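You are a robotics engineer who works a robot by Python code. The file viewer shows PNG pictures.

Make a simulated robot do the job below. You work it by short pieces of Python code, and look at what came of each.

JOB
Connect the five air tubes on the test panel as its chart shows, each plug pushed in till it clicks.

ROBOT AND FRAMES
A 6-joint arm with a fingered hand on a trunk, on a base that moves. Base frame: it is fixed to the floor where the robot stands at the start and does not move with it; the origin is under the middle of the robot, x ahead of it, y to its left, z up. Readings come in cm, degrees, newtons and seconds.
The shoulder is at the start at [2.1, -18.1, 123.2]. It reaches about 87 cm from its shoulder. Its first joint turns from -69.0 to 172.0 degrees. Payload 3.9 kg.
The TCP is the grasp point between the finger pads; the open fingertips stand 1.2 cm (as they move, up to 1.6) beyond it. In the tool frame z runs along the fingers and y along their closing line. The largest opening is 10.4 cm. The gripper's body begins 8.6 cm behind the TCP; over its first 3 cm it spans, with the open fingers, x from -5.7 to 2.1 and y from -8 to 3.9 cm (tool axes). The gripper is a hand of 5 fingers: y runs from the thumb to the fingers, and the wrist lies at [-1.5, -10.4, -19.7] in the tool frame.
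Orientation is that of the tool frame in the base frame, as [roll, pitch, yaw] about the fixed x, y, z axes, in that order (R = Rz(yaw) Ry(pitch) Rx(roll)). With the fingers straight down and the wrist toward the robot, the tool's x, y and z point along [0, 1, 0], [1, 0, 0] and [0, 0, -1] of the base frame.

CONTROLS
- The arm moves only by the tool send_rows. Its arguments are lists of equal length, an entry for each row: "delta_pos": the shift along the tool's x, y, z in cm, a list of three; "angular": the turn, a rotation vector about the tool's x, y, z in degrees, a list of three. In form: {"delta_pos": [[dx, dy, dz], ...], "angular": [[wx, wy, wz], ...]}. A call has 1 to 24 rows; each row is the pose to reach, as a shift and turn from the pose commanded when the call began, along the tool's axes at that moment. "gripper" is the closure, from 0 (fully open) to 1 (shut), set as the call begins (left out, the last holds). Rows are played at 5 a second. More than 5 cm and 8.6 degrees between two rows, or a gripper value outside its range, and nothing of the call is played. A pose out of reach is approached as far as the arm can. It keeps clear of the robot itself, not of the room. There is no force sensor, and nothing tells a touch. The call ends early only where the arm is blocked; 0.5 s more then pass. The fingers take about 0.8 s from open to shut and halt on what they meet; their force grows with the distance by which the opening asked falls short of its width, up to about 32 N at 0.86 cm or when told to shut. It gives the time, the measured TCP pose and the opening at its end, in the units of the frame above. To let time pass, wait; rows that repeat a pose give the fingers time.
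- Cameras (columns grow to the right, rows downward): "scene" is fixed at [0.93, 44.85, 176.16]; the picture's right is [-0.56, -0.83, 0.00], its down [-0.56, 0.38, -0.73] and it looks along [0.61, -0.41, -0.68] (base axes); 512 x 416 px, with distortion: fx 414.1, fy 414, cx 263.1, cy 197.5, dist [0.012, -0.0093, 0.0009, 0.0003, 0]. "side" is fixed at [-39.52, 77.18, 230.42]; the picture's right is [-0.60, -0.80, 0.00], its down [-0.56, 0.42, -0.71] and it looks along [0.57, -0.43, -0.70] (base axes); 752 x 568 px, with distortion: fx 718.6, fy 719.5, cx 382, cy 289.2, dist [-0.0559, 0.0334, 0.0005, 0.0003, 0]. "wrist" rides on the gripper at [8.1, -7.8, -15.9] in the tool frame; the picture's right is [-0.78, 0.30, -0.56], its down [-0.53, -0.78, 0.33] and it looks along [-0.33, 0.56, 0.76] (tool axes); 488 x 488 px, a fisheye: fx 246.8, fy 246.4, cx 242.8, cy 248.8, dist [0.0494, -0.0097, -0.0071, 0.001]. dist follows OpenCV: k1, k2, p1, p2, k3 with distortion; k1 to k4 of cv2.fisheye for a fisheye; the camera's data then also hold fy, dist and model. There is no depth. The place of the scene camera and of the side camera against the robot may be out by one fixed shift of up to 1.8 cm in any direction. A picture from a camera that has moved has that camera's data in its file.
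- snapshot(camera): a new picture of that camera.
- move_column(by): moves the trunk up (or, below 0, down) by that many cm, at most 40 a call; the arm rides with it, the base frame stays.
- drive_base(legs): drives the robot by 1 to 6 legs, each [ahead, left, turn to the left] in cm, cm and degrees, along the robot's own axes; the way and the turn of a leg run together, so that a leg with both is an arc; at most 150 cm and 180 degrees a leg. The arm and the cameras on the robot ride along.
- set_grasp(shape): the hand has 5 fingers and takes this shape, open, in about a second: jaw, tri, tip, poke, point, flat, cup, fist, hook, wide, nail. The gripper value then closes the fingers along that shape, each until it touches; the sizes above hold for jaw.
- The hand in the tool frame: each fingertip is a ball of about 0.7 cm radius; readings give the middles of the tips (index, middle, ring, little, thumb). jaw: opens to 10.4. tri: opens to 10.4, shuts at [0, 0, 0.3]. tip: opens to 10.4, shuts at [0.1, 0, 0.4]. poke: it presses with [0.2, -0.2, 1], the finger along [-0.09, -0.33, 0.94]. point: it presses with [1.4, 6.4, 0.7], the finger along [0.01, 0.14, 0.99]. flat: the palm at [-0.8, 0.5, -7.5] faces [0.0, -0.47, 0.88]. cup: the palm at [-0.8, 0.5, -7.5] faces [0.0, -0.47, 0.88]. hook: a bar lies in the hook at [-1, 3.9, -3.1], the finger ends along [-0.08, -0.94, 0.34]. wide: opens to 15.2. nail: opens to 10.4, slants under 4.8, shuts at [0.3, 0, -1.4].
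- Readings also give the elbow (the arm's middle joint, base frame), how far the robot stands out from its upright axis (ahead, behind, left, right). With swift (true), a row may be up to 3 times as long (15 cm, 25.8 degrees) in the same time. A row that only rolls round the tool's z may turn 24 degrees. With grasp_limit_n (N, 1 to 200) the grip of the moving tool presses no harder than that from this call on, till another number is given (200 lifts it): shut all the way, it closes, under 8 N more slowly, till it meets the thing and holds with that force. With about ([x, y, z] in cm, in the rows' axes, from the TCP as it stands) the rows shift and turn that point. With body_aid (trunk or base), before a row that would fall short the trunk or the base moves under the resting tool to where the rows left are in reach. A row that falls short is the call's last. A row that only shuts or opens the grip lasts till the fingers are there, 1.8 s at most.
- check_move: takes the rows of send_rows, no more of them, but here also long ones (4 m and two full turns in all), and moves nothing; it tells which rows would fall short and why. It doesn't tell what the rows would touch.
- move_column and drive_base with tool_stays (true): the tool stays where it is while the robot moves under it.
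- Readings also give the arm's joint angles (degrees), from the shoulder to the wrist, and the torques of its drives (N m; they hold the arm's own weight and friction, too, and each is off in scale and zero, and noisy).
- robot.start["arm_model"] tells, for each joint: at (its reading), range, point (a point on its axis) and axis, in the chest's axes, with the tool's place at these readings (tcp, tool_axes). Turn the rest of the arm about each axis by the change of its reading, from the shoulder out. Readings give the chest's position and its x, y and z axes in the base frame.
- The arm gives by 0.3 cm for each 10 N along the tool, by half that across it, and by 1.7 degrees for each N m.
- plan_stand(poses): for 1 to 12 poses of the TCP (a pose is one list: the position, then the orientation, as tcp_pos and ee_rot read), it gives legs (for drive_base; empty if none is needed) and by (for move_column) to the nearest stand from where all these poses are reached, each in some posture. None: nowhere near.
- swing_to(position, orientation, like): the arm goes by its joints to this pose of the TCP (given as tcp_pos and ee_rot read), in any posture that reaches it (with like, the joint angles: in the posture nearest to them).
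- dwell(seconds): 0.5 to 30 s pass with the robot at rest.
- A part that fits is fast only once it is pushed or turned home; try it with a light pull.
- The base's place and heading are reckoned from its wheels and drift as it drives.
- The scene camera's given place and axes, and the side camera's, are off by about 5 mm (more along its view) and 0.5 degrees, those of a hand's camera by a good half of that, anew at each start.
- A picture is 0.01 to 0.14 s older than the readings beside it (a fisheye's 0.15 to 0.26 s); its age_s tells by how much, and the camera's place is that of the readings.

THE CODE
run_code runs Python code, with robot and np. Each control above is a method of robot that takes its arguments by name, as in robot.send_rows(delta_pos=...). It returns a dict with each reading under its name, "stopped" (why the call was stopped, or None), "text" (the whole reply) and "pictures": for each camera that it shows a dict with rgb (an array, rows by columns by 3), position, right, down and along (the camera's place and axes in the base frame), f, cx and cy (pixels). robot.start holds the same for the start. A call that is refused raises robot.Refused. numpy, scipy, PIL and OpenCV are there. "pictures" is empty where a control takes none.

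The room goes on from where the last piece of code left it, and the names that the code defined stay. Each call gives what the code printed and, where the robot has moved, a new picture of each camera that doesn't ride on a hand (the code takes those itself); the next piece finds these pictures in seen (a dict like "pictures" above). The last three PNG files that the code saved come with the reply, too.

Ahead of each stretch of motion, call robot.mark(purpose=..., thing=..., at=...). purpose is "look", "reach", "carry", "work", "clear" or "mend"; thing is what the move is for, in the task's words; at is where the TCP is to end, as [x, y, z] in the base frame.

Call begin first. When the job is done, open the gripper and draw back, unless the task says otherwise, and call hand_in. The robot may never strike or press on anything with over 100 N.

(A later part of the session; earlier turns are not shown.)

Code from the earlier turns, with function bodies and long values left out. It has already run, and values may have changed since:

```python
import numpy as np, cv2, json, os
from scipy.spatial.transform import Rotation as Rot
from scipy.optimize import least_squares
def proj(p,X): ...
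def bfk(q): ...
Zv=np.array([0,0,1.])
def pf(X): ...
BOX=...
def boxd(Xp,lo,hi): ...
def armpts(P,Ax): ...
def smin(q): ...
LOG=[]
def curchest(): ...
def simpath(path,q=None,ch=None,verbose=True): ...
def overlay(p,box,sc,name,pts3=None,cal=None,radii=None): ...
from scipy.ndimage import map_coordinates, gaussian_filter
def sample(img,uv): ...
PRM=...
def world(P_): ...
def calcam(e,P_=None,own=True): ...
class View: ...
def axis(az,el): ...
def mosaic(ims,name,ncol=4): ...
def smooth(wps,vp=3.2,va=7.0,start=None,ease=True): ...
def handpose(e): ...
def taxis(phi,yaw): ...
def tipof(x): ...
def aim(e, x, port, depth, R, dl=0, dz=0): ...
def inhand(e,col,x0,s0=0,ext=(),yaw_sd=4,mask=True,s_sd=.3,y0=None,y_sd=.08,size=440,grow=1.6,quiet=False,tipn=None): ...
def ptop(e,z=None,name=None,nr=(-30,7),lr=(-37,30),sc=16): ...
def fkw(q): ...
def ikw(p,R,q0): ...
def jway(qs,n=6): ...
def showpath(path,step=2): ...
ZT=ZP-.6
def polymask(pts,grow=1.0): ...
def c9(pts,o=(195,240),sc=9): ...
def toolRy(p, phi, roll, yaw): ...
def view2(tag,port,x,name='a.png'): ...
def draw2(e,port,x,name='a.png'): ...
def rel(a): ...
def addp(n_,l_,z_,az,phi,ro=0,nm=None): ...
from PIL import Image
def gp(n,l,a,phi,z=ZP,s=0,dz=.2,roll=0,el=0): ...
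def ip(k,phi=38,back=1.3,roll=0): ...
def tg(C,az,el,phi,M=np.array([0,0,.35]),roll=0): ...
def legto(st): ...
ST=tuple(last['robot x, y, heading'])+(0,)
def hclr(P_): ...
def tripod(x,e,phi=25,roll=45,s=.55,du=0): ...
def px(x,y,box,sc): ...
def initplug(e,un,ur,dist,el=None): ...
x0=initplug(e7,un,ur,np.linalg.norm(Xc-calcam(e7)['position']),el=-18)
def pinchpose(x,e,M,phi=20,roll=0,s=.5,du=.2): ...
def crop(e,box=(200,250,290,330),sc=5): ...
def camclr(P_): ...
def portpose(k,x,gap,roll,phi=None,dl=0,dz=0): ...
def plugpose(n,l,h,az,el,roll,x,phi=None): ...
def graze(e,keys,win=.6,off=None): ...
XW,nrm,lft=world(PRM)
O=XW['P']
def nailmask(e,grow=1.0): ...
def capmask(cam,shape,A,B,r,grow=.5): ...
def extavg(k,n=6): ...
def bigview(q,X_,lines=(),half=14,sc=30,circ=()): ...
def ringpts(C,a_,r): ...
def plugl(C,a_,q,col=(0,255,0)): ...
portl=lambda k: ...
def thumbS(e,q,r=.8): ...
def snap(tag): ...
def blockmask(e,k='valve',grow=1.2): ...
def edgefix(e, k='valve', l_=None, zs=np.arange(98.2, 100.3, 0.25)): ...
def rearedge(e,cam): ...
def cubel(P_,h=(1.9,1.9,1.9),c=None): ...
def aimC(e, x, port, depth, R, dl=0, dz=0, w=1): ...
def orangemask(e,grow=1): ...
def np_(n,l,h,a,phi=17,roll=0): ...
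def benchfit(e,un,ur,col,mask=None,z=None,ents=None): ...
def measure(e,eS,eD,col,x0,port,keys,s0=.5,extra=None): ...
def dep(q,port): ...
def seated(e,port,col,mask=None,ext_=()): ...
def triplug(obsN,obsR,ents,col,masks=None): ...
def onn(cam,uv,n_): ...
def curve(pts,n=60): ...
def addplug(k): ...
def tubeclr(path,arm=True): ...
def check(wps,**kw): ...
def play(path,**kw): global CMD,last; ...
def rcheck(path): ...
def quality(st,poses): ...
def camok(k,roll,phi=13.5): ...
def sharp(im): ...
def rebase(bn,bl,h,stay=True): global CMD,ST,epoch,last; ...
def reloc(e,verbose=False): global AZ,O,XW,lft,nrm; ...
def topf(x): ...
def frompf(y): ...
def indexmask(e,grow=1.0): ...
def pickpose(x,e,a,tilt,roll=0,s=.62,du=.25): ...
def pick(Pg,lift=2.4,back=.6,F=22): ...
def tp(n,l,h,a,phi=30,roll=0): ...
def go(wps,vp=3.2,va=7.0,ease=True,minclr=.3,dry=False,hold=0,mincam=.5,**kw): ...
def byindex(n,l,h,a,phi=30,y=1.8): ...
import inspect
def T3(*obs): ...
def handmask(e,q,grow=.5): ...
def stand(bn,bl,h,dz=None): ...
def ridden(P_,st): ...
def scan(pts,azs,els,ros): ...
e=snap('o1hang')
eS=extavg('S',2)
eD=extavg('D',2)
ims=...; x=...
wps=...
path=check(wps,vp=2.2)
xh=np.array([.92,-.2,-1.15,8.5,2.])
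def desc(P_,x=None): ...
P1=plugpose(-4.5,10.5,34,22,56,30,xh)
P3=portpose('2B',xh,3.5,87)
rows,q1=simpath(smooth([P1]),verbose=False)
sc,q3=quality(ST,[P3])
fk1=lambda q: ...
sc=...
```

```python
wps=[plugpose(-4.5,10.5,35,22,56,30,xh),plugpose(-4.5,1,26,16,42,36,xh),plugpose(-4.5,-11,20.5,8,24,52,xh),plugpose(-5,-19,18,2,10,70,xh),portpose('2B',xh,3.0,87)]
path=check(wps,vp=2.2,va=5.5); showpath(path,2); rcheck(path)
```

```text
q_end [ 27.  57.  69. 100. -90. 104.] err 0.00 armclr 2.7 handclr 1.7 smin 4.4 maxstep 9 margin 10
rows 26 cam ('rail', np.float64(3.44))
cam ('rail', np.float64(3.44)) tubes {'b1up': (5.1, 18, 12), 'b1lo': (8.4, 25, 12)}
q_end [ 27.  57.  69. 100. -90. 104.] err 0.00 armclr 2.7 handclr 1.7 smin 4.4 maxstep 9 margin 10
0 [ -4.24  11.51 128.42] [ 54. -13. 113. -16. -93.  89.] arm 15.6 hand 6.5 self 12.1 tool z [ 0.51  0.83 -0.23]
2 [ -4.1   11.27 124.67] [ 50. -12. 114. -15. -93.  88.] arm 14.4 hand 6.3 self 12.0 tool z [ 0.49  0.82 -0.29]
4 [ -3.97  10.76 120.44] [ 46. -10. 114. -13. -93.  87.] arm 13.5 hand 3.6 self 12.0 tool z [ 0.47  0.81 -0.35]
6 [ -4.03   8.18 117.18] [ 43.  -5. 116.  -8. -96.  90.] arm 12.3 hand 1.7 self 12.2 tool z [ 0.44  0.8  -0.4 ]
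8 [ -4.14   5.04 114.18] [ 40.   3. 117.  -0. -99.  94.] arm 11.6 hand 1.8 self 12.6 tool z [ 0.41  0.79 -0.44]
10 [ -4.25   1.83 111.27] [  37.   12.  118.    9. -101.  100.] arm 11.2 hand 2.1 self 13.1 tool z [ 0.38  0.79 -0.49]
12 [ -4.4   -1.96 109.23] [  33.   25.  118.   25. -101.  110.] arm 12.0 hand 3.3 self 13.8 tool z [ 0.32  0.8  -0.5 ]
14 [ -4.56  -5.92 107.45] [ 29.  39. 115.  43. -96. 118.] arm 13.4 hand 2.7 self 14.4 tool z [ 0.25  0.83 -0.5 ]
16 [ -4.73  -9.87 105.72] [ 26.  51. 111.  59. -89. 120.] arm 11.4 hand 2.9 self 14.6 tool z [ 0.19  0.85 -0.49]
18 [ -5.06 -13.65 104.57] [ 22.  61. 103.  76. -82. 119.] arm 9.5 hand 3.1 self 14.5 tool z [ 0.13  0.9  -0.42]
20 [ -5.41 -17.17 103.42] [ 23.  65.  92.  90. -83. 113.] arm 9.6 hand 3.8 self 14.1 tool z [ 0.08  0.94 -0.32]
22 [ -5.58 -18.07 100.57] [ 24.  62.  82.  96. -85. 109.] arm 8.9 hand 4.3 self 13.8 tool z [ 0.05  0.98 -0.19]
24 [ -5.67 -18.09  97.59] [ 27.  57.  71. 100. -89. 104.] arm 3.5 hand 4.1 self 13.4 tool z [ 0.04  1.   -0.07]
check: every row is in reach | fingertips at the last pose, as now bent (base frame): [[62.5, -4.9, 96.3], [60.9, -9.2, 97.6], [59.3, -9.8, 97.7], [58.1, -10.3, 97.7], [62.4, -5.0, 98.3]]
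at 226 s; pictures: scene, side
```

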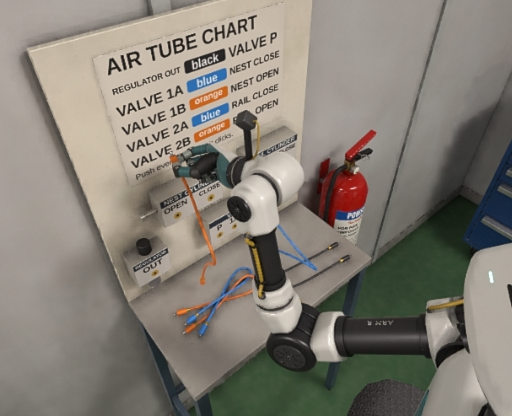

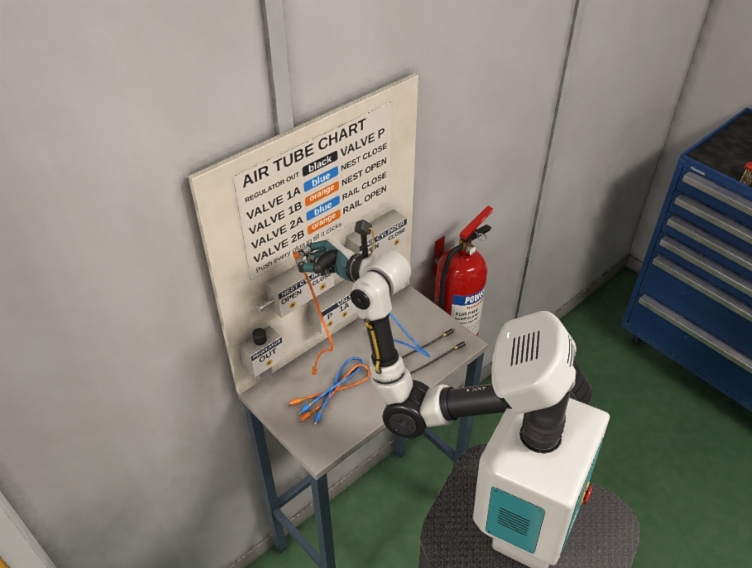

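```python
for a_,b_ in (((375,131),(490,206)),((371,151),(487,230)),((353,153),(463,238)),((362,160),(474,243))): print(T3((eS,a_),(eD,b_))[0]+[0,0,ZT],T3((eS,a_),(eD,b_))[1])
def armclr(P_,q0=None):
    q=quality(ST,[P_])[1][0] if q0 is None else ikw(*P_,q0); c,Rc=curchest(); p,R_,P,Ax=bfk(q[None]); ap,ar=armpts(P,Ax); Xp=pf(ap[0]@Rc.T+c)
    for k,b in BOX.items():
        d=boxd(Xp,*b)-ar
        if d.min()<5: print('  ',k,d.argmin(),round(d.min(),1),Xp[d.argmin()].round(1))
for ro in (82,85,87,90):
    P_=portpose('2B',xh,-1,ro); print(ro,camclr(P_)); armclr(P_)
```

```text
[ -3.1  -55.9  107.02] [array([-0.7, -0.7]), array([0.8, 0.8])]
[ -6.9  -50.5  104.12] [array([-0., -0.]), array([0., 0.])]
[-13.7  -32.   116.22] [array([0.1, 0.1]), array([-0.1, -0.1])]
[-12.9  -37.7  110.72] [array([-0., -0.]), array([0., 0.])]
82 ('panel', np.float64(0.44))
   rail 8 4.8 [ -7.2 -31.5 114.3]
   ext 10 4.5 [ -6.4 -37.  109. ]
85 ('panel', np.float64(0.8))
   ext 10 3.5 [ -6.4 -37.5 108.1]
87 ('panel', np.float64(1.11))
   ext 10 2.9 [ -6.4 -37.9 107.5]
90 ('panel', np.float64(1.57))
   ext 10 1.9 [ -6.5 -38.4 106.5]
at 226 s; pictures: none, as the robot has not moved
```

```python
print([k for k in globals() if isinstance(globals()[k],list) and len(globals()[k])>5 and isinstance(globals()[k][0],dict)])
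L_=[q for q in LOG if q.get('tag')=='o1up']; eu=L_[0]
overlay(eu,(255,90,315,200),8,'a.png'); overlay(seen['scene'],(325,120,385,200),10,'b.png')
for a_,b_ in (((375,131),(279,105)),((348,154),(276.5,131)),((350,165),(277.5,137))): print(T3((eS,a_),(eu,b_)))
```

```text
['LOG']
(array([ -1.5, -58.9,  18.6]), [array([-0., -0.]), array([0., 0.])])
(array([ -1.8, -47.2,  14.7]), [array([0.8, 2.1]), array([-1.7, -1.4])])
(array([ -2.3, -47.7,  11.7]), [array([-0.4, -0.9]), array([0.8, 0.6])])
at 226 s; pictures: a.png, b.png
```

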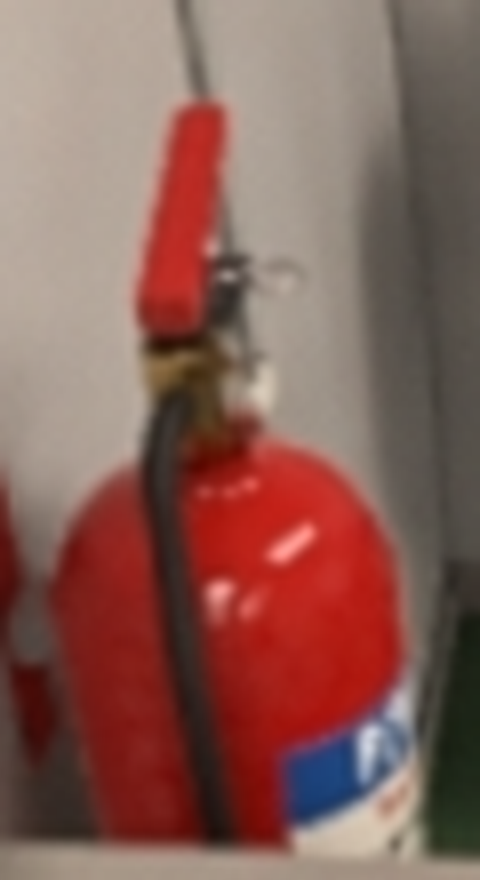

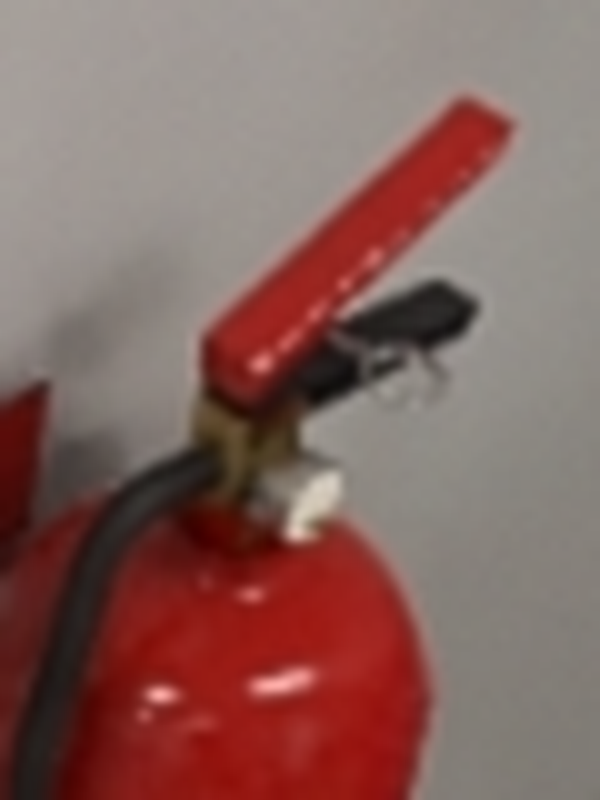

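```python
wps=[plugpose(-4.8,10.5,35,22,56,30,xh),plugpose(-5,1,26,16,42,36,xh),plugpose(-4.8,-11,20.5,8,24,52,xh),plugpose(-5,-19,18,2,10,70,xh),portpose('2B',xh,3.0,87)]
robot.mark(purpose='carry',thing='orange tube plug to VALVE 2B',at=[float(v) for v in wps[-1][0]])
go(wps,vp=2.2,va=5.5,hold=2)
e=snap('2Bpre'); eS=extavg('S',4); eD=extavg('D',4)
overlay(eS,(150,150,400,350),4,'b.png'); ptop(eS,name='c.png'); overlay(e,(0,0,488,488),2,'a.png',pts3=np.array([XW[k] for k in XW]),cal=calcam(e))
```

```text
q_end [ 27.  57.  69. 100. -90. 104.] err 0.00 armclr 2.7 handclr 2.0 smin 4.4 maxstep 9 margin 10
rows 28 cam ('rail', np.float64(3.47))
t 231.1 stop None tcp [62.05 -3.51 98.85] err(n,l,z) [-0.09 -0.28  0.  ] rot err [ 0.12 -0.   -0.38] gap 0.53 tips [0.41, 0.79, -1.38] [0.42, -1.2, -1.44]
   q [24.4, 60.1, 0.0, 77.4, 99.0, -86.3, 107.2] tq [10.67, 14.9, 0.94, 4.46, -0.02, 0.15, 0.12]
t 232.0 stop None tcp [62.11 -3.53 97.07] err(n,l,z) [ 0.02 -0.3  -0.07] rot err [ 0.06 -0.1  -0.05] gap 0.53 tips [0.41, 0.79, -1.38] [0.42, -1.2, -1.44]
   q [26.5, 57.1, 0.0, 70.9, 100.5, -88.9, 104.5] tq [10.67, 14.58, 0.68, 4.24, 0.2, 0.23, 0.06]
at 232 s; pictures: scene, side, b.png, c.png, a.png
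```

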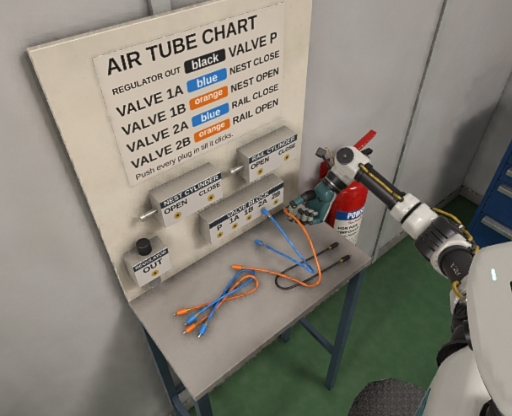

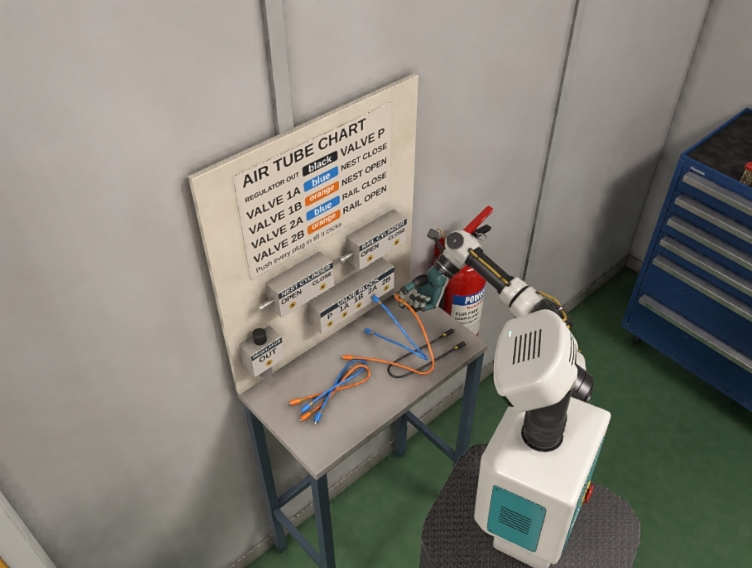

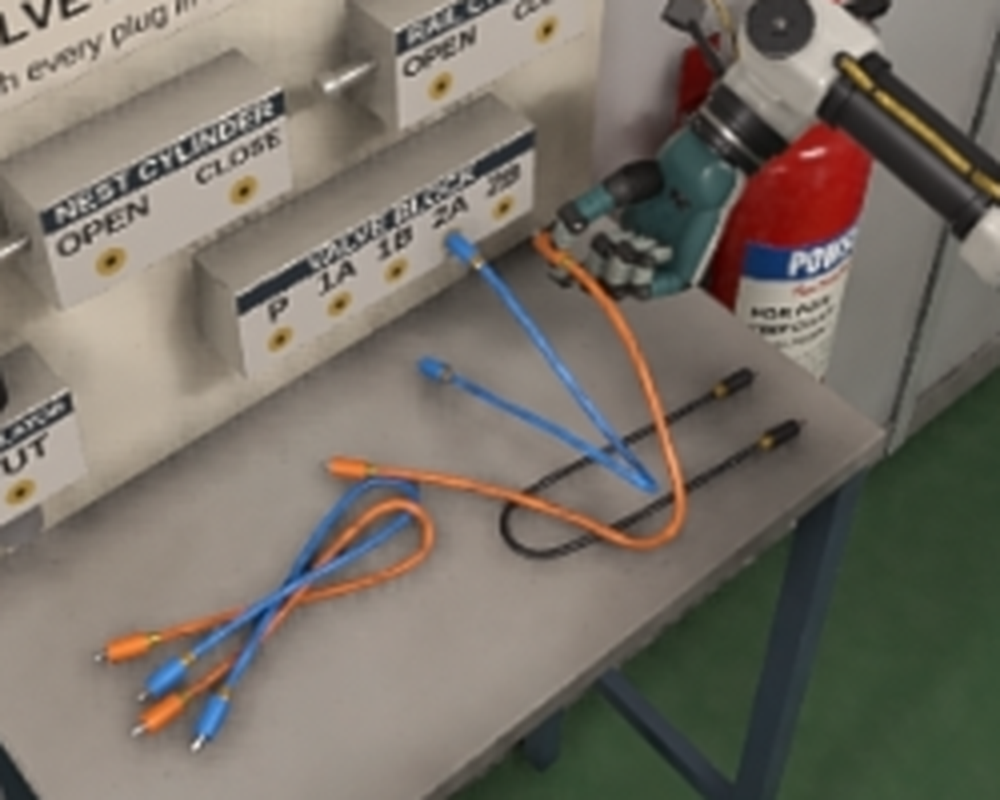

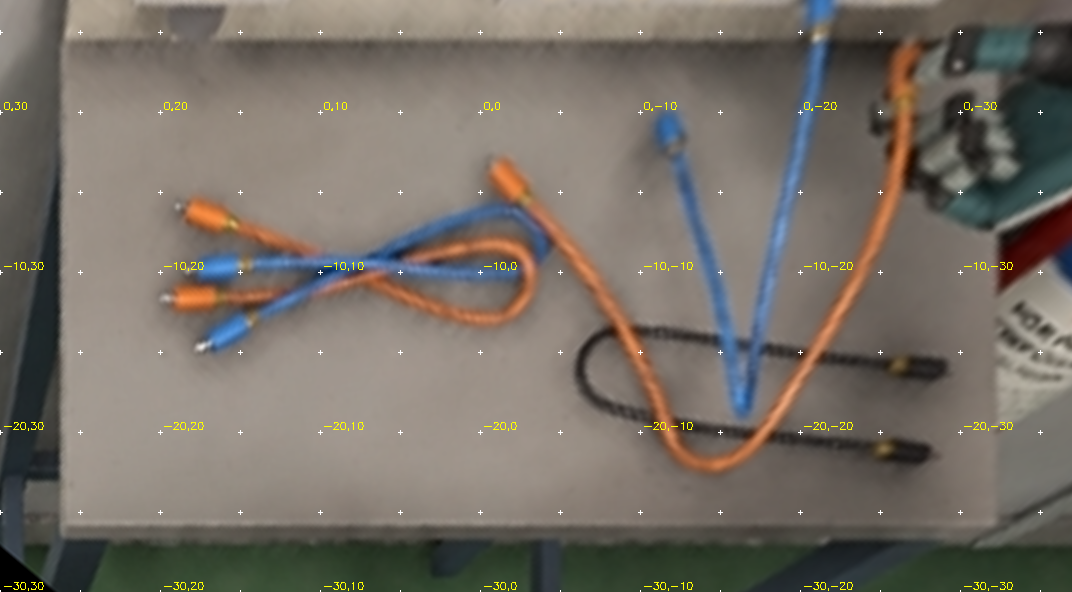

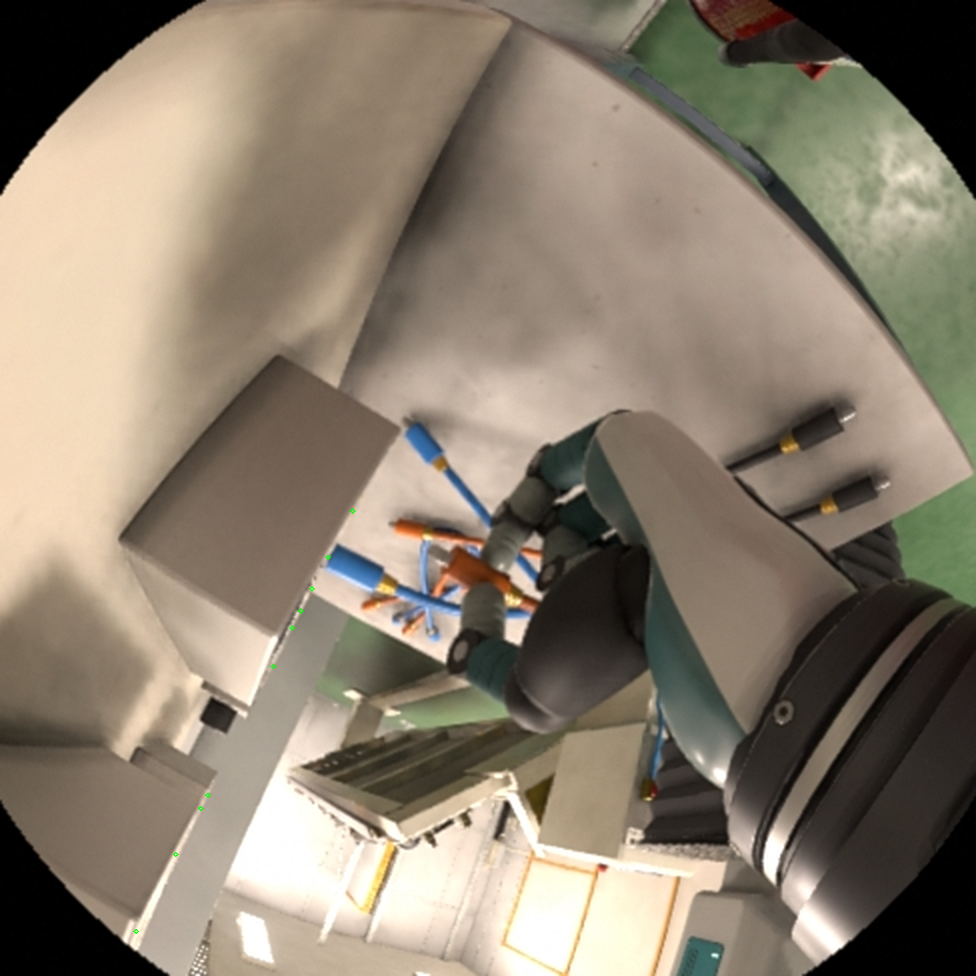

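```python
for q in LOG:
    if 'kind' in q: continue
    if len(q.get('rings',{}))>=4: print(q['i'],q['tag'],q['epoch'],len(q['rings']),pf(calcam(q)['position']).round(0),f"p{q['i']}" in PRM,end=' | ')
```

```text
0 start 0 6 [-36. -21. 114.] True | 1 start2 0 6 [-36. -21. 114.] True | 2 afterdrive 1 9 [-41.  16. 114.] True | 3 swing 1 8 [-28.  -4. 105.] True | 4 swing2 1 4 [-26.  -5. 101.] True | 10 lift_b1 1 4 [-20.  -7.  94.] True | 12 pre_2Ab 1 5 [-22. -23. 102.] True | 13 near_2A 1 6 [-19. -22. 105.] True | 14 in_2A 1 6 [-18. -23. 105.] True | 15 in_2A2 1 6 [-18. -23. 105.] True | 19 pre_2A_A 1 7 [ -6.  -7. 115.] True | 22 pre_b2_2 1 4 [ -7.  -7. 107.] True | 23 down_b2 1 4 [ -6.  -8. 105.] True | 24 grasp_b2_2 1 4 [ -6.  -8. 105.] True | 25 near_2A_3 1 7 [ -6.  -7. 115.] True | 26 near_2A_4 1 7 [ -7.  -6. 115.] True | 27 in_2A_4 1 6 [ -6.  -6. 115.] True | 28 in_2A_5 1 6 [ -6.  -6. 115.] True | 29 nail 1 7 [-10.  -7. 115.] True | 30 pre_b2 1 4 [ -5.  -8. 106.] True | 31 seat_b2 1 4 [ -5.  -8. 105.] True | 32 lift_b2 1 4 [ -7.  -9. 107.] True | 33 lift_b2b 1 4 [ -7.  -9. 107.] True | 48 pre2A_n 2 6 [ -3. -29. 108.] True | 88 pre2A_2 2 6 [ -3. -29. 109.] True | 102 pre_b1n 2 6 [ -9.  -0. 115.] True | 103 ep3 3 6 [ -9.  -0. 115.] True | 116 o1up 3 8 [-21.  22. 132.] True | 118 o1rode 4 5 [-23.  -9. 135.] True | 119 o1rode2 4 5 [-23.  -9. 135.] True | 120 o1hang 4 5 [-17.   5. 142.] True |
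at 232 s; pictures: none, as the robot has not moved
```

```python
import itertools
BLK={'valve':np.array([-21.6,2.4,94.85,102.85]),'reg':np.array([15.3,22.3,94.85,102.85]),'nest':np.array([-1.3,13,108.8,116.8]),'rail':np.array([-25.3,-11,108.8,116.8])}
NB=4.55
def blk_edges(k,b=None):
    b=BLK[k] if b is None else b; E=[]
    # (A,B,faces) faces: F front, R right, L left, T top, B bottom
    for fl,l_ in (('R',b[0]),('L',b[1])):
        E.append(((0,l_,b[2]),(0,l_,b[3]),'F'+fl))
        for fz,z_ in (('B',b[2]),('T',b[3])): E.append(((0,l_,z_),(NB,l_,z_),fl+fz))
    for fz,z_ in (('B',b[2]),('T',b[3])): E.append(((0,b[0],z_),(0,b[1],z_),'F'+fz))
    return E
def facevis(b,c): return {'F':c[0]<0,'R':c[1]<b[0],'L':c[1]>b[1],'B':c[2]<b[2],'T':c[2]>b[3]}
HANDM=polymask(np.array([(425,545),(470,535),(495,480),(530,440),(600,402),(660,402),(750,475),(860,580),(976,585),(976,976),(790,960),(720,790),(640,690),(560,742),(505,725),(435,690),(440,620)])/2,3)
def hidden(c,Xp,skip):
    h=np.zeros(len(Xp),bool); ts=np.linspace(.03,.97,60)[:,None,None]; S=c+(Xp[None]-c)*ts
    for k,b in BLK.items():
        if k==skip: continue
        h|=((S[...,0]>-.2)&(S[...,0]<NB)&(S[...,1]>b[0]-.2)&(S[...,1]<b[1]+.2)&(S[...,2]>b[2]-.2)&(S[...,2]<b[3]+.2)).any(0)
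    return h
def wfv(Xp): Xp=np.atleast_2d(Xp); return np.array([O[0],O[1],0])+Xp[:,:1]*nrm+Xp[:,1:2]*lft+Xp[:,2:]*Zv
def find_edges(e,win=3.,thr=3.,keys=None,maxd=32):
    cam=calcam(e); c=pf(cam['position']); L=gaussian_filter(e['rgb'].astype(float),(.5,.5,0)); out=[]
    for k in keys or BLK:
        fv=facevis(BLK[k],c)
        for j,(A_,B_,f) in enumerate(blk_edges(k)):
            if not(fv[f[0]] or fv[f[1]]): continue
            if fv['F'] and f=='FT' and False: continue
            A_,B_=np.array(A_,float),np.array(B_,float); Ln=np.linalg.norm(B_-A_); ts=np.arange(.5,Ln-.45,.5)/Ln; Xp=A_+ts[:,None]*(B_-A_)
            u=proj(cam,wfv(Xp)); u2=proj(cam,wfv(Xp+.05*(B_-A_)/Ln)); t_=u2-u; sp=np.linalg.norm(t_,axis=1)/.05; t_/=np.linalg.norm(t_,axis=1)[:,None]; nn=np.c_[-t_[:,1],t_[:,0]]
            ok=~hidden(c,Xp,k)&(np.linalg.norm(u-[243,249],axis=1)<255)&(u>6).all(1)&(u<481).all(1)&(np.linalg.norm(Xp-c,axis=1)<maxd)&(sp>2)
            for i in np.nonzero(ok)[0]:
                if HANDM[int(u[i,1]),int(u[i,0])]: continue
                s=np.arange(-win-1,win+1.01,.1); pr=np.mean([sample(L,u[i]+s[:,None]*nn[i]+o*t_[i]) for o in (-1,0,1)],0)
                g=np.linalg.norm(gaussian_filter(np.gradient(pr,.1,axis=0),(3,0)),axis=1)/3**.5; g[:10]=0; g[-10:]=0; m=g.argmax()
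                if g[m]>thr and 11<m<len(s)-12: out.append((k,j,ts[i],*(u[i]+s[m]*nn[i]),*nn[i],fv[f[0]] and fv[f[1]]))
    e['edges']=out; return out
def edge_res(e,cam,B_=None):
    B_=B_ or BLK; E={k:blk_edges(k,B_[k]) for k in B_}; ed_=e['edges']
    if not ed_: return np.zeros(0)
    Xp=np.array([np.array(E[k][j][0])*(1-t)+np.array(E[k][j][1])*t for k,j,t,*_ in ed_]); M=np.array([q[3:7] for q in ed_])
    return ((proj(cam,wfv(Xp))-M[:,:2])*M[:,2:]).sum(1)
def show_edges(e,name='a.png',sc=2,box=(0,0,488,488)):
    im=cv2.resize(e['rgb'][box[1]:box[3],box[0]:box[2]],None,fx=sc,fy=sc,interpolation=cv2.INTER_CUBIC); r=edge_res(e,calcam(e))
    for q,d in zip(e['edges'],r):
        cv2.circle(im,(int((q[3]+.5-box[0])*sc),int((q[4]+.5-box[1])*sc)),2,(0,255,0) if abs(d)<.4 else (255,0,0),-1)
    if name: Image.fromarray(im).save(name)
    return im
CE=[LOG[i] for i in (3,13,14,19,25,26,27,29,48,88,102,103,116,118,119,120)]
for win in (4,2,1.2):
    for q in CE: find_edges(q,win,maxd=45)
    ks=list(BLK); cams=[calcam(q) for q in CE]
    def rs(x): B_={k:x[4*i:4*i+4] for i,k in enumerate(ks)}; return np.r_[np.concatenate([edge_res(q,c_,B_) for q,c_ in zip(CE,cams)])/.2,(x-x0)/.5]
    x0=np.concatenate([BLK[k] for k in ks]); f=least_squares(rs,x0,loss='cauchy')
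    for i,k in enumerate(ks): BLK[k]=f.x[4*i:4*i+4]
    print(BLK,np.median(np.abs(f.fun))*.2)
mosaic([show_edges(LOG[i],None,1.5) for i in (25,88,116,118)],'a.png',2)
```

```text
{'valve': array([-21.96,   2.81,  95.58, 103.31]), 'reg': array([ 14.37,  21.8 ,  95.51, 103.27]), 'nest': array([ -1.37,  13.22, 108.76, 117.29]), 'rail': array([-25.95, -11.07, 108.86, 117.27])} 0.36537611485069077
{'valve': array([-22.02,   2.82,  95.58, 103.34]), 'reg': array([ 14.4 ,  21.76,  95.54, 103.29]), 'nest': array([ -1.37,  13.28, 108.76, 117.29]), 'rail': array([-25.97, -11.03, 108.88, 117.28])} 0.21693455784898302
{'valve': array([-22.02,   2.82,  95.58, 103.34]), 'reg': array([ 14.39,  21.75,  95.54, 103.27]), 'nest': array([ -1.4 ,  13.27, 108.76, 117.3 ]), 'rail': array([-25.98, -11.04, 108.88, 117.28])} 0.1976570030409749
at 232 s; pictures: a.png
```

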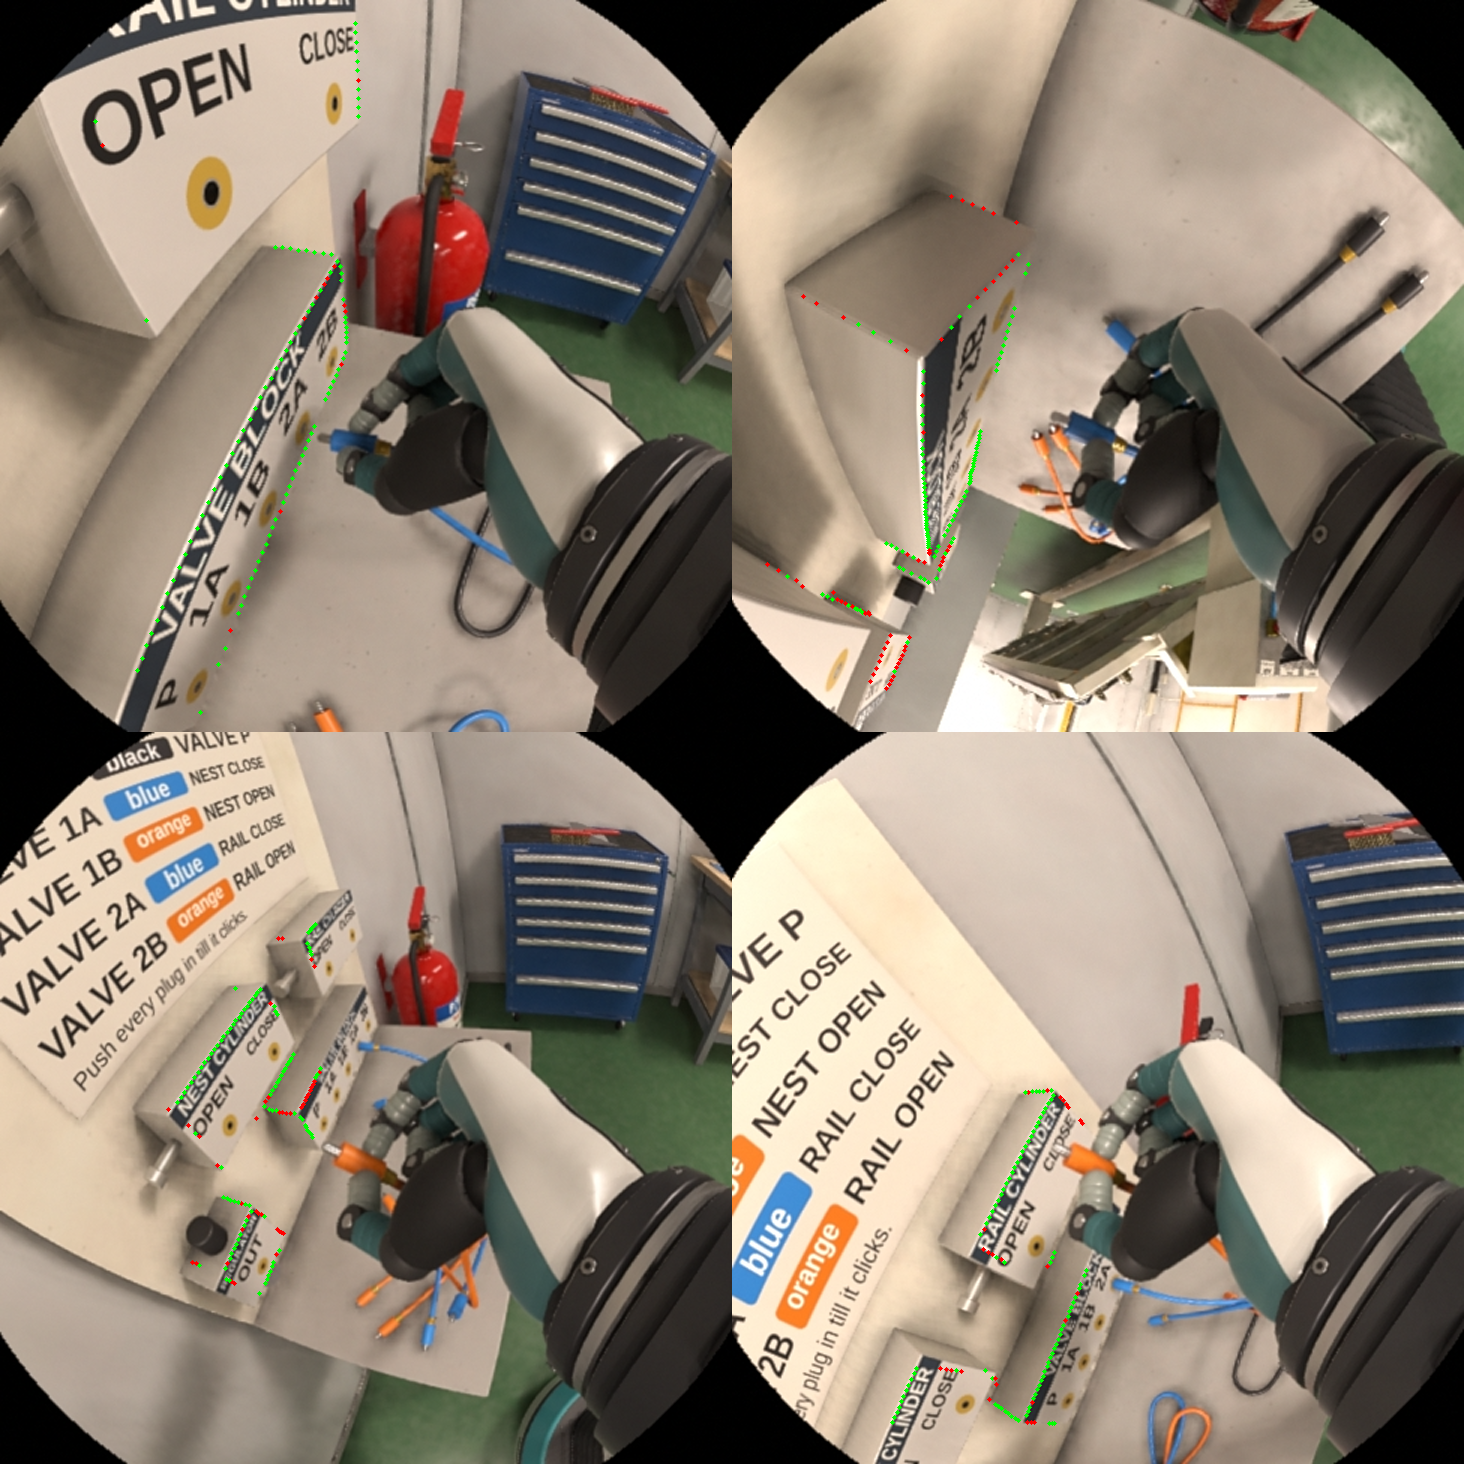

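```python
def edge_report(e):
    r=edge_res(e,calcam(e)); D={}
    for q,d in zip(e['edges'],r): D.setdefault((q[0],blk_edges(q[0])[q[1]][2]),[]).append(d)
    print(e['tag'],{f'{k[0]}{k[1]}':(len(v),round(float(np.median(v)),2)) for k,v in D.items()})
for i in (25,26,27,48,88,102,118,119): find_edges(LOG[i],2,keys=['valve'],maxd=45); edge_report(LOG[i])
def locate2(e,sp=.15,sa=.25,se=.25,use=None,verbose=True):
    X,n,l=world(PRM); ks=list(e.get('rings',{})); key=f"p{e['i']}"
    if use is not None: e['edges']=[q for q in e['edges'] if blk_edges(q[0])[q[1]][2] in use]
    cnt={}
    for q in e.get('edges',[]): cnt[q[:2]]=cnt.get(q[:2],0)+1
    w=np.array([1/np.sqrt(max(1,cnt[q[:2]]/3)) for q in e.get('edges',[])])
    def rs(d):
        P_=dict(PRM); P_[key]=d; cam=calcam(e,P_)
        r=(proj(cam,[X[k] for k in ks])-np.array([e['rings'][k][0] for k in ks])).ravel()/.07 if ks else []
        re=edge_res(e,cam)/se if len(w) else np.zeros(0); re=np.sign(re)*np.sqrt(4*np.log1p(re**2/4))*w
        return np.r_[r,re,d/np.r_[[sp]*3,[sa]*3]]
    f=least_squares(rs,PRM.get(key,np.zeros(6)),loss='soft_l1',f_scale=2); PRM[key]=f.x; hp_,hR=handpose(e); d=hp_-e['cmd'][0]; e['cov']=np.linalg.inv(f.jac.T@f.jac)
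    if verbose: print('locate2',ks,'corr',f.x,'hand-cmd(n,l,z)',np.array([d@nrm,d@lft,d[2]]),Rot.from_matrix(hR@e['cmd'][1].T).as_rotvec(degrees=True))
    return hp_,hR
e['rings']={}
for win in (4,2): find_edges(e,win,keys=['valve']); edge_report(e); locate2(e,use=('FR','RB','FT','RT'))
edge_report(e); show_edges(e,'a.png',4,(40,150,300,400))
ims=seated(e,'2A','b',orangemask(e),[eS,eD]); mosaic(ims,'b.png')
```

```text
near_2A_3 {'valveFR': (13, -0.1), 'valveRT': (8, 0.0), 'valveFB': (36, 0.1), 'valveFT': (40, -0.1)}
near_2A_4 {'valveFR': (13, -0.2), 'valveRT': (8, -0.1), 'valveFB': (40, -0.0), 'valveFT': (38, -0.1)}
in_2A_4 {'valveFR': (13, -0.1), 'valveRT': (8, -0.05), 'valveFB': (27, 0.1), 'valveFT': (42, -0.1)}
pre2A_n {'valveFR': (11, 0.3), 'valveRB': (8, -1.15), 'valveRT': (2, 1.0), 'valveFL': (14, 0.3), 'valveLT': (8, 0.5), 'valveFB': (20, -0.1), 'valveFT': (36, 0.0)}
pre2A_2 {'valveFR': (10, 0.5), 'valveRB': (8, -1.0), 'valveRT': (6, 0.35), 'valveFL': (13, 0.2), 'valveLT': (8, 0.3), 'valveFB': (25, -0.1), 'valveFT': (41, 0.0)}
pre_b1n {'valveFR': (13, -0.4), 'valveRT': (8, -0.05), 'valveFL': (14, -0.2), 'valveLT': (6, 0.85), 'valveFB': (45, 0.0), 'valveFT': (46, 0.0)}
o1rode {'valveFL': (6, -0.25), 'valveLT': (8, 0.15), 'valveFT': (32, 0.15)}
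o1rode2 {'valveFL': (7, -0.5), 'valveLT': (6, 0.15), 'valveFT': (30, 0.2)}
2Bpre {'valveFR': (14, 0.35), 'valveRB': (8, -3.4), 'valveRT': (8, 0.85), 'valveFB': (34, -1.0), 'valveFT': (11, 0.1)}
locate2 [] corr [ 0.02  0.51 -0.16  0.06  0.09  0.13] hand-cmd(n,l,z) [ 0.03  0.2  -0.2 ] [ 0.12 -0.01  0.07]
2Bpre {'valveFR': (13, 0.0), 'valveRB': (8, 0.0), 'valveRT': (8, -0.0), 'valveFB': (26, -0.8), 'valveFT': (11, 0.0)}
locate2 [] corr [ 0.01  0.49 -0.16  0.07  0.09  0.11] hand-cmd(n,l,z) [ 0.03  0.19 -0.2 ] [ 0.13 -0.01  0.05]
2Bpre {'valveFR': (13, 0.03), 'valveRB': (8, -0.05), 'valveRT': (8, 0.05), 'valveFT': (11, -0.0)}
2A nose-port (n,l,z) [-0.03  0.06 -0.01] dir -0.8 el 4.5
at 232 s; pictures: a.png, b.png
```

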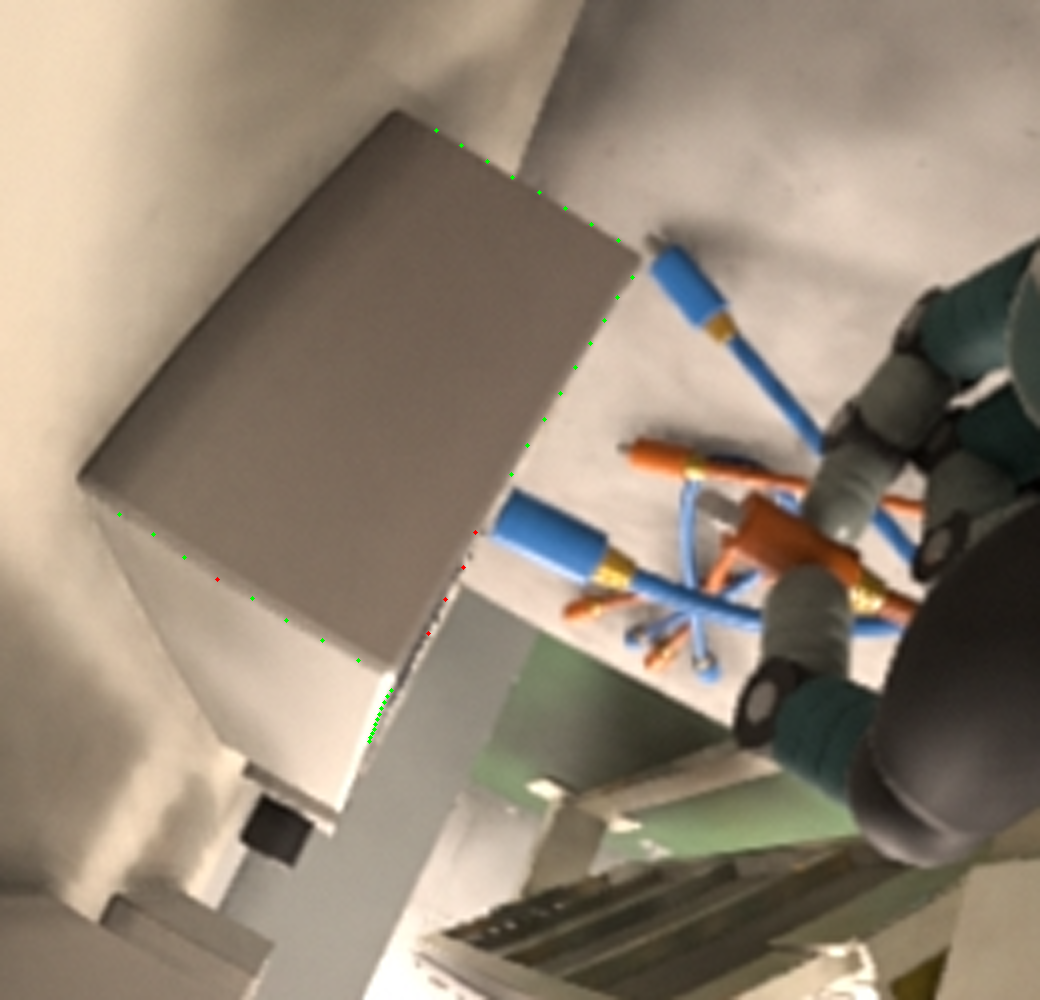

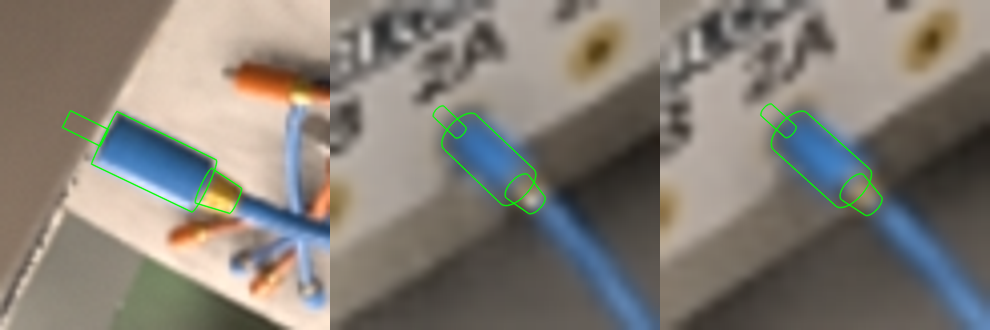

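```python
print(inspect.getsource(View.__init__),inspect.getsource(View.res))
def bluemask(e,grow=1):
    I=e['rgb'].astype(float); m=(I[...,2]>1.25*I[...,0])&(I[...,2]>90); return cv2.dilate(m.astype(np.uint8),np.ones((2*grow+1,)*2,np.uint8))>0
eS['mask']=thumbS(e,eS); eD['mask']=thumbS(e,eD)
mo=nailmask(e)|bluemask(e)|polymask([px(x_,y_,(40,150),4) for x_,y_ in [(680,545),(722,548),(735,575),(720,600),(680,600)]],.5)
x=xh.copy()
for i in range(2): x,ims=inhand(e,'o',x,s0=.55,mask=mo,ext=[eS,eD],yaw_sd=15,s_sd=1)
mosaic(ims,'a.png')
def tiprep(e,x,port):
    hp_,hR=handpose(e); d=pf(O+hR@taxis(*x[3:5]))-pf(O); print('tip-port',pf(hp_+hR@tipof(x))-pf(XW[port]),'dir left %.1f up %.1f deg'%tuple(np.degrees(d[1:])))
tiprep(e,x,'2B')
```

```text
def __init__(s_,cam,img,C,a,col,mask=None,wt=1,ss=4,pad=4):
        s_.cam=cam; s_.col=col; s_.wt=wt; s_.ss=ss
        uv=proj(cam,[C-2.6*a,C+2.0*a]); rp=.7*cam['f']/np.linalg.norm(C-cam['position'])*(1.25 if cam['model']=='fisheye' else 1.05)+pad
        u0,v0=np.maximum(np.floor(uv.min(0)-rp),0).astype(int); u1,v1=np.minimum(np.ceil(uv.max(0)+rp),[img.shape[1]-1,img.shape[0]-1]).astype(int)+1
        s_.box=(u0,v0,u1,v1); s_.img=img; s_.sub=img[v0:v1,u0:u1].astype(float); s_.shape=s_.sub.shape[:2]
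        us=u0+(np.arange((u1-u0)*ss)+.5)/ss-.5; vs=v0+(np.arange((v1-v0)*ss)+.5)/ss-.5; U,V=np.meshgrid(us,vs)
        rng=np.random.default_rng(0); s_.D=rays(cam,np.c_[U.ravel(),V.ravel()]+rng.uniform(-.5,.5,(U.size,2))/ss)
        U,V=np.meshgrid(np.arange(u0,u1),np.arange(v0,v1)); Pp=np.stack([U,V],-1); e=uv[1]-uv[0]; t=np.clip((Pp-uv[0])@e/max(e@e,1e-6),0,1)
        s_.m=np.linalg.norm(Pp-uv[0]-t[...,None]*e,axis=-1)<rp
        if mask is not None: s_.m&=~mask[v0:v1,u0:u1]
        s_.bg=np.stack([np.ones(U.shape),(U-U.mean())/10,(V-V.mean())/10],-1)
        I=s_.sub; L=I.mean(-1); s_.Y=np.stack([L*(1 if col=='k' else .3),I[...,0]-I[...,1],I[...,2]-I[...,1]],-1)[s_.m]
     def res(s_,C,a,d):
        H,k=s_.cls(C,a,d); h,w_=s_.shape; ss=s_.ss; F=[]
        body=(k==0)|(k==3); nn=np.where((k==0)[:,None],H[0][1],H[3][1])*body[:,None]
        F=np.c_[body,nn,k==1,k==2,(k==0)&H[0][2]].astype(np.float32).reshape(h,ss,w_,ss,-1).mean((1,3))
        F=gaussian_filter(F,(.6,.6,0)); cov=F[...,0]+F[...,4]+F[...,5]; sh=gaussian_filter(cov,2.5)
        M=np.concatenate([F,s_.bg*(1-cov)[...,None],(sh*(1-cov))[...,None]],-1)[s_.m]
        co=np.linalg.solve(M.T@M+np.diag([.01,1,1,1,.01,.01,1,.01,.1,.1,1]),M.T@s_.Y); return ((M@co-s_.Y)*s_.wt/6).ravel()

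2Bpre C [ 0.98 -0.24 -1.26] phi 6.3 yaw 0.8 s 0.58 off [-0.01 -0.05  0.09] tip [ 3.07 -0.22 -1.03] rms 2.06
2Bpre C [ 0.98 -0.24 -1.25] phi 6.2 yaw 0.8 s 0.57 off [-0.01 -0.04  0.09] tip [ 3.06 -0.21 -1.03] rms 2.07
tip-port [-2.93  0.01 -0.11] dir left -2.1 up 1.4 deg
at 232 s; pictures: a.png
```

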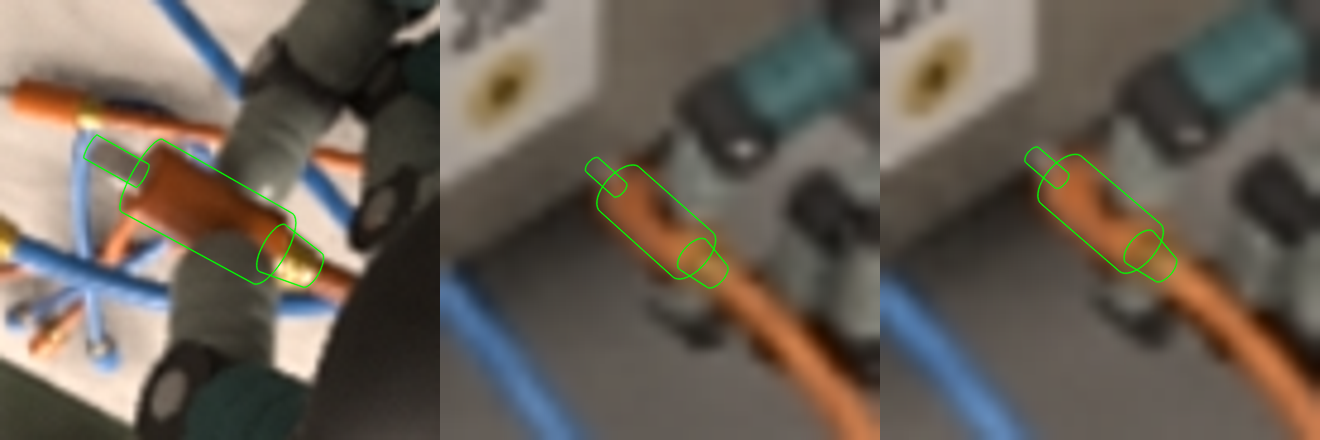

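```python
BOX['valve']=([0,-22.1,95.5],[5,2.9,103.6]); BOX['rail']=([0,-26.0,109.4],[5,-10.1,117.5]); BOX['nest']=([0,-2.1,109.4],[5,13.8,117.5]); BOX['reg']=([0,14.9,95.5],[5,22.7,103.6])
xh=x.copy(); Ri=toolRy(nrm,xh[3],88,xh[4])
for d in (-.45,.9,1.6): P_=aim(e,xh,'2B',d,Ri); print(d,camclr(P_)); hclr(P_)
P_=aim(e,xh,'2B',-.5,Ri)
robot.mark(purpose='carry',thing='orange tube plug to VALVE 2B',at=[float(v) for v in P_[0]])
go([P_],vp=1.2,hold=2)
e=snap('2Bnear'); eS=extavg('S',6); eD=extavg('D',6); e['rings']={}
PRM[f"p{e['i']}"]=PRM[f"p{e['i']-1}"].copy()
for win in (3,2): find_edges(e,win,keys=['valve']); locate2(e,use=('FR','RB','RT'))
edge_report(e); overlay(e,(130,190,330,370),5,'a.png'); mosaic([bigview(q,XW['2B']-1.5*nrm,portl('2B'),half=14,sc=22) for q in (eS,eD)],'b.png')
```

```text
-0.45 ('panel', np.float64(1.58))
0.9 ('panel', np.float64(1.06))
valve 11 0.89 [ -1.89 -19.98 101.71]
1.6 ('wall', np.float64(0.9))
wall 0 1.44 [  5.26 -35.38 106.35]
valve 11 0.19 [ -1.19 -19.98 101.71]
q_end [ 42.  49.  54.  89. -99.  98.] err 0.00 armclr 2.7 handclr 1.9 smin 3.8 maxstep 6 margin 16
rows 6 cam ('panel', np.float64(1.61))
t 233.3 stop None tcp [64.58 -3.34 97.29] err(n,l,z) [ 0.13 -0.25 -0.06] rot err [ 0.19 -0.12  0.07] gap 0.52 tips [0.41, 0.79, -1.38] [0.26, -1.2, -1.47]
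   q [41.3, 49.8, 0.0, 55.3, 89.6, -99.2, 98.2] tq [12.52, 12.14, 0.78, 5.81, 0.29, 0.14, 0.13]
locate2 [] corr [-0.09  0.41 -0.19  0.01  0.21  0.09] hand-cmd(n,l,z) [ 0.02  0.16 -0.21] [0.2  0.09 0.15]
locate2 [] corr [-0.09  0.4  -0.18  0.01  0.15  0.11] hand-cmd(n,l,z) [ 0.02  0.15 -0.22] [0.2  0.03 0.18]
2Bnear {'valveFR': (11, -0.0), 'valveRB': (8, -0.02), 'valveRT': (8, 0.11)}
at 234 s; pictures: scene, side, a.png, b.png
```

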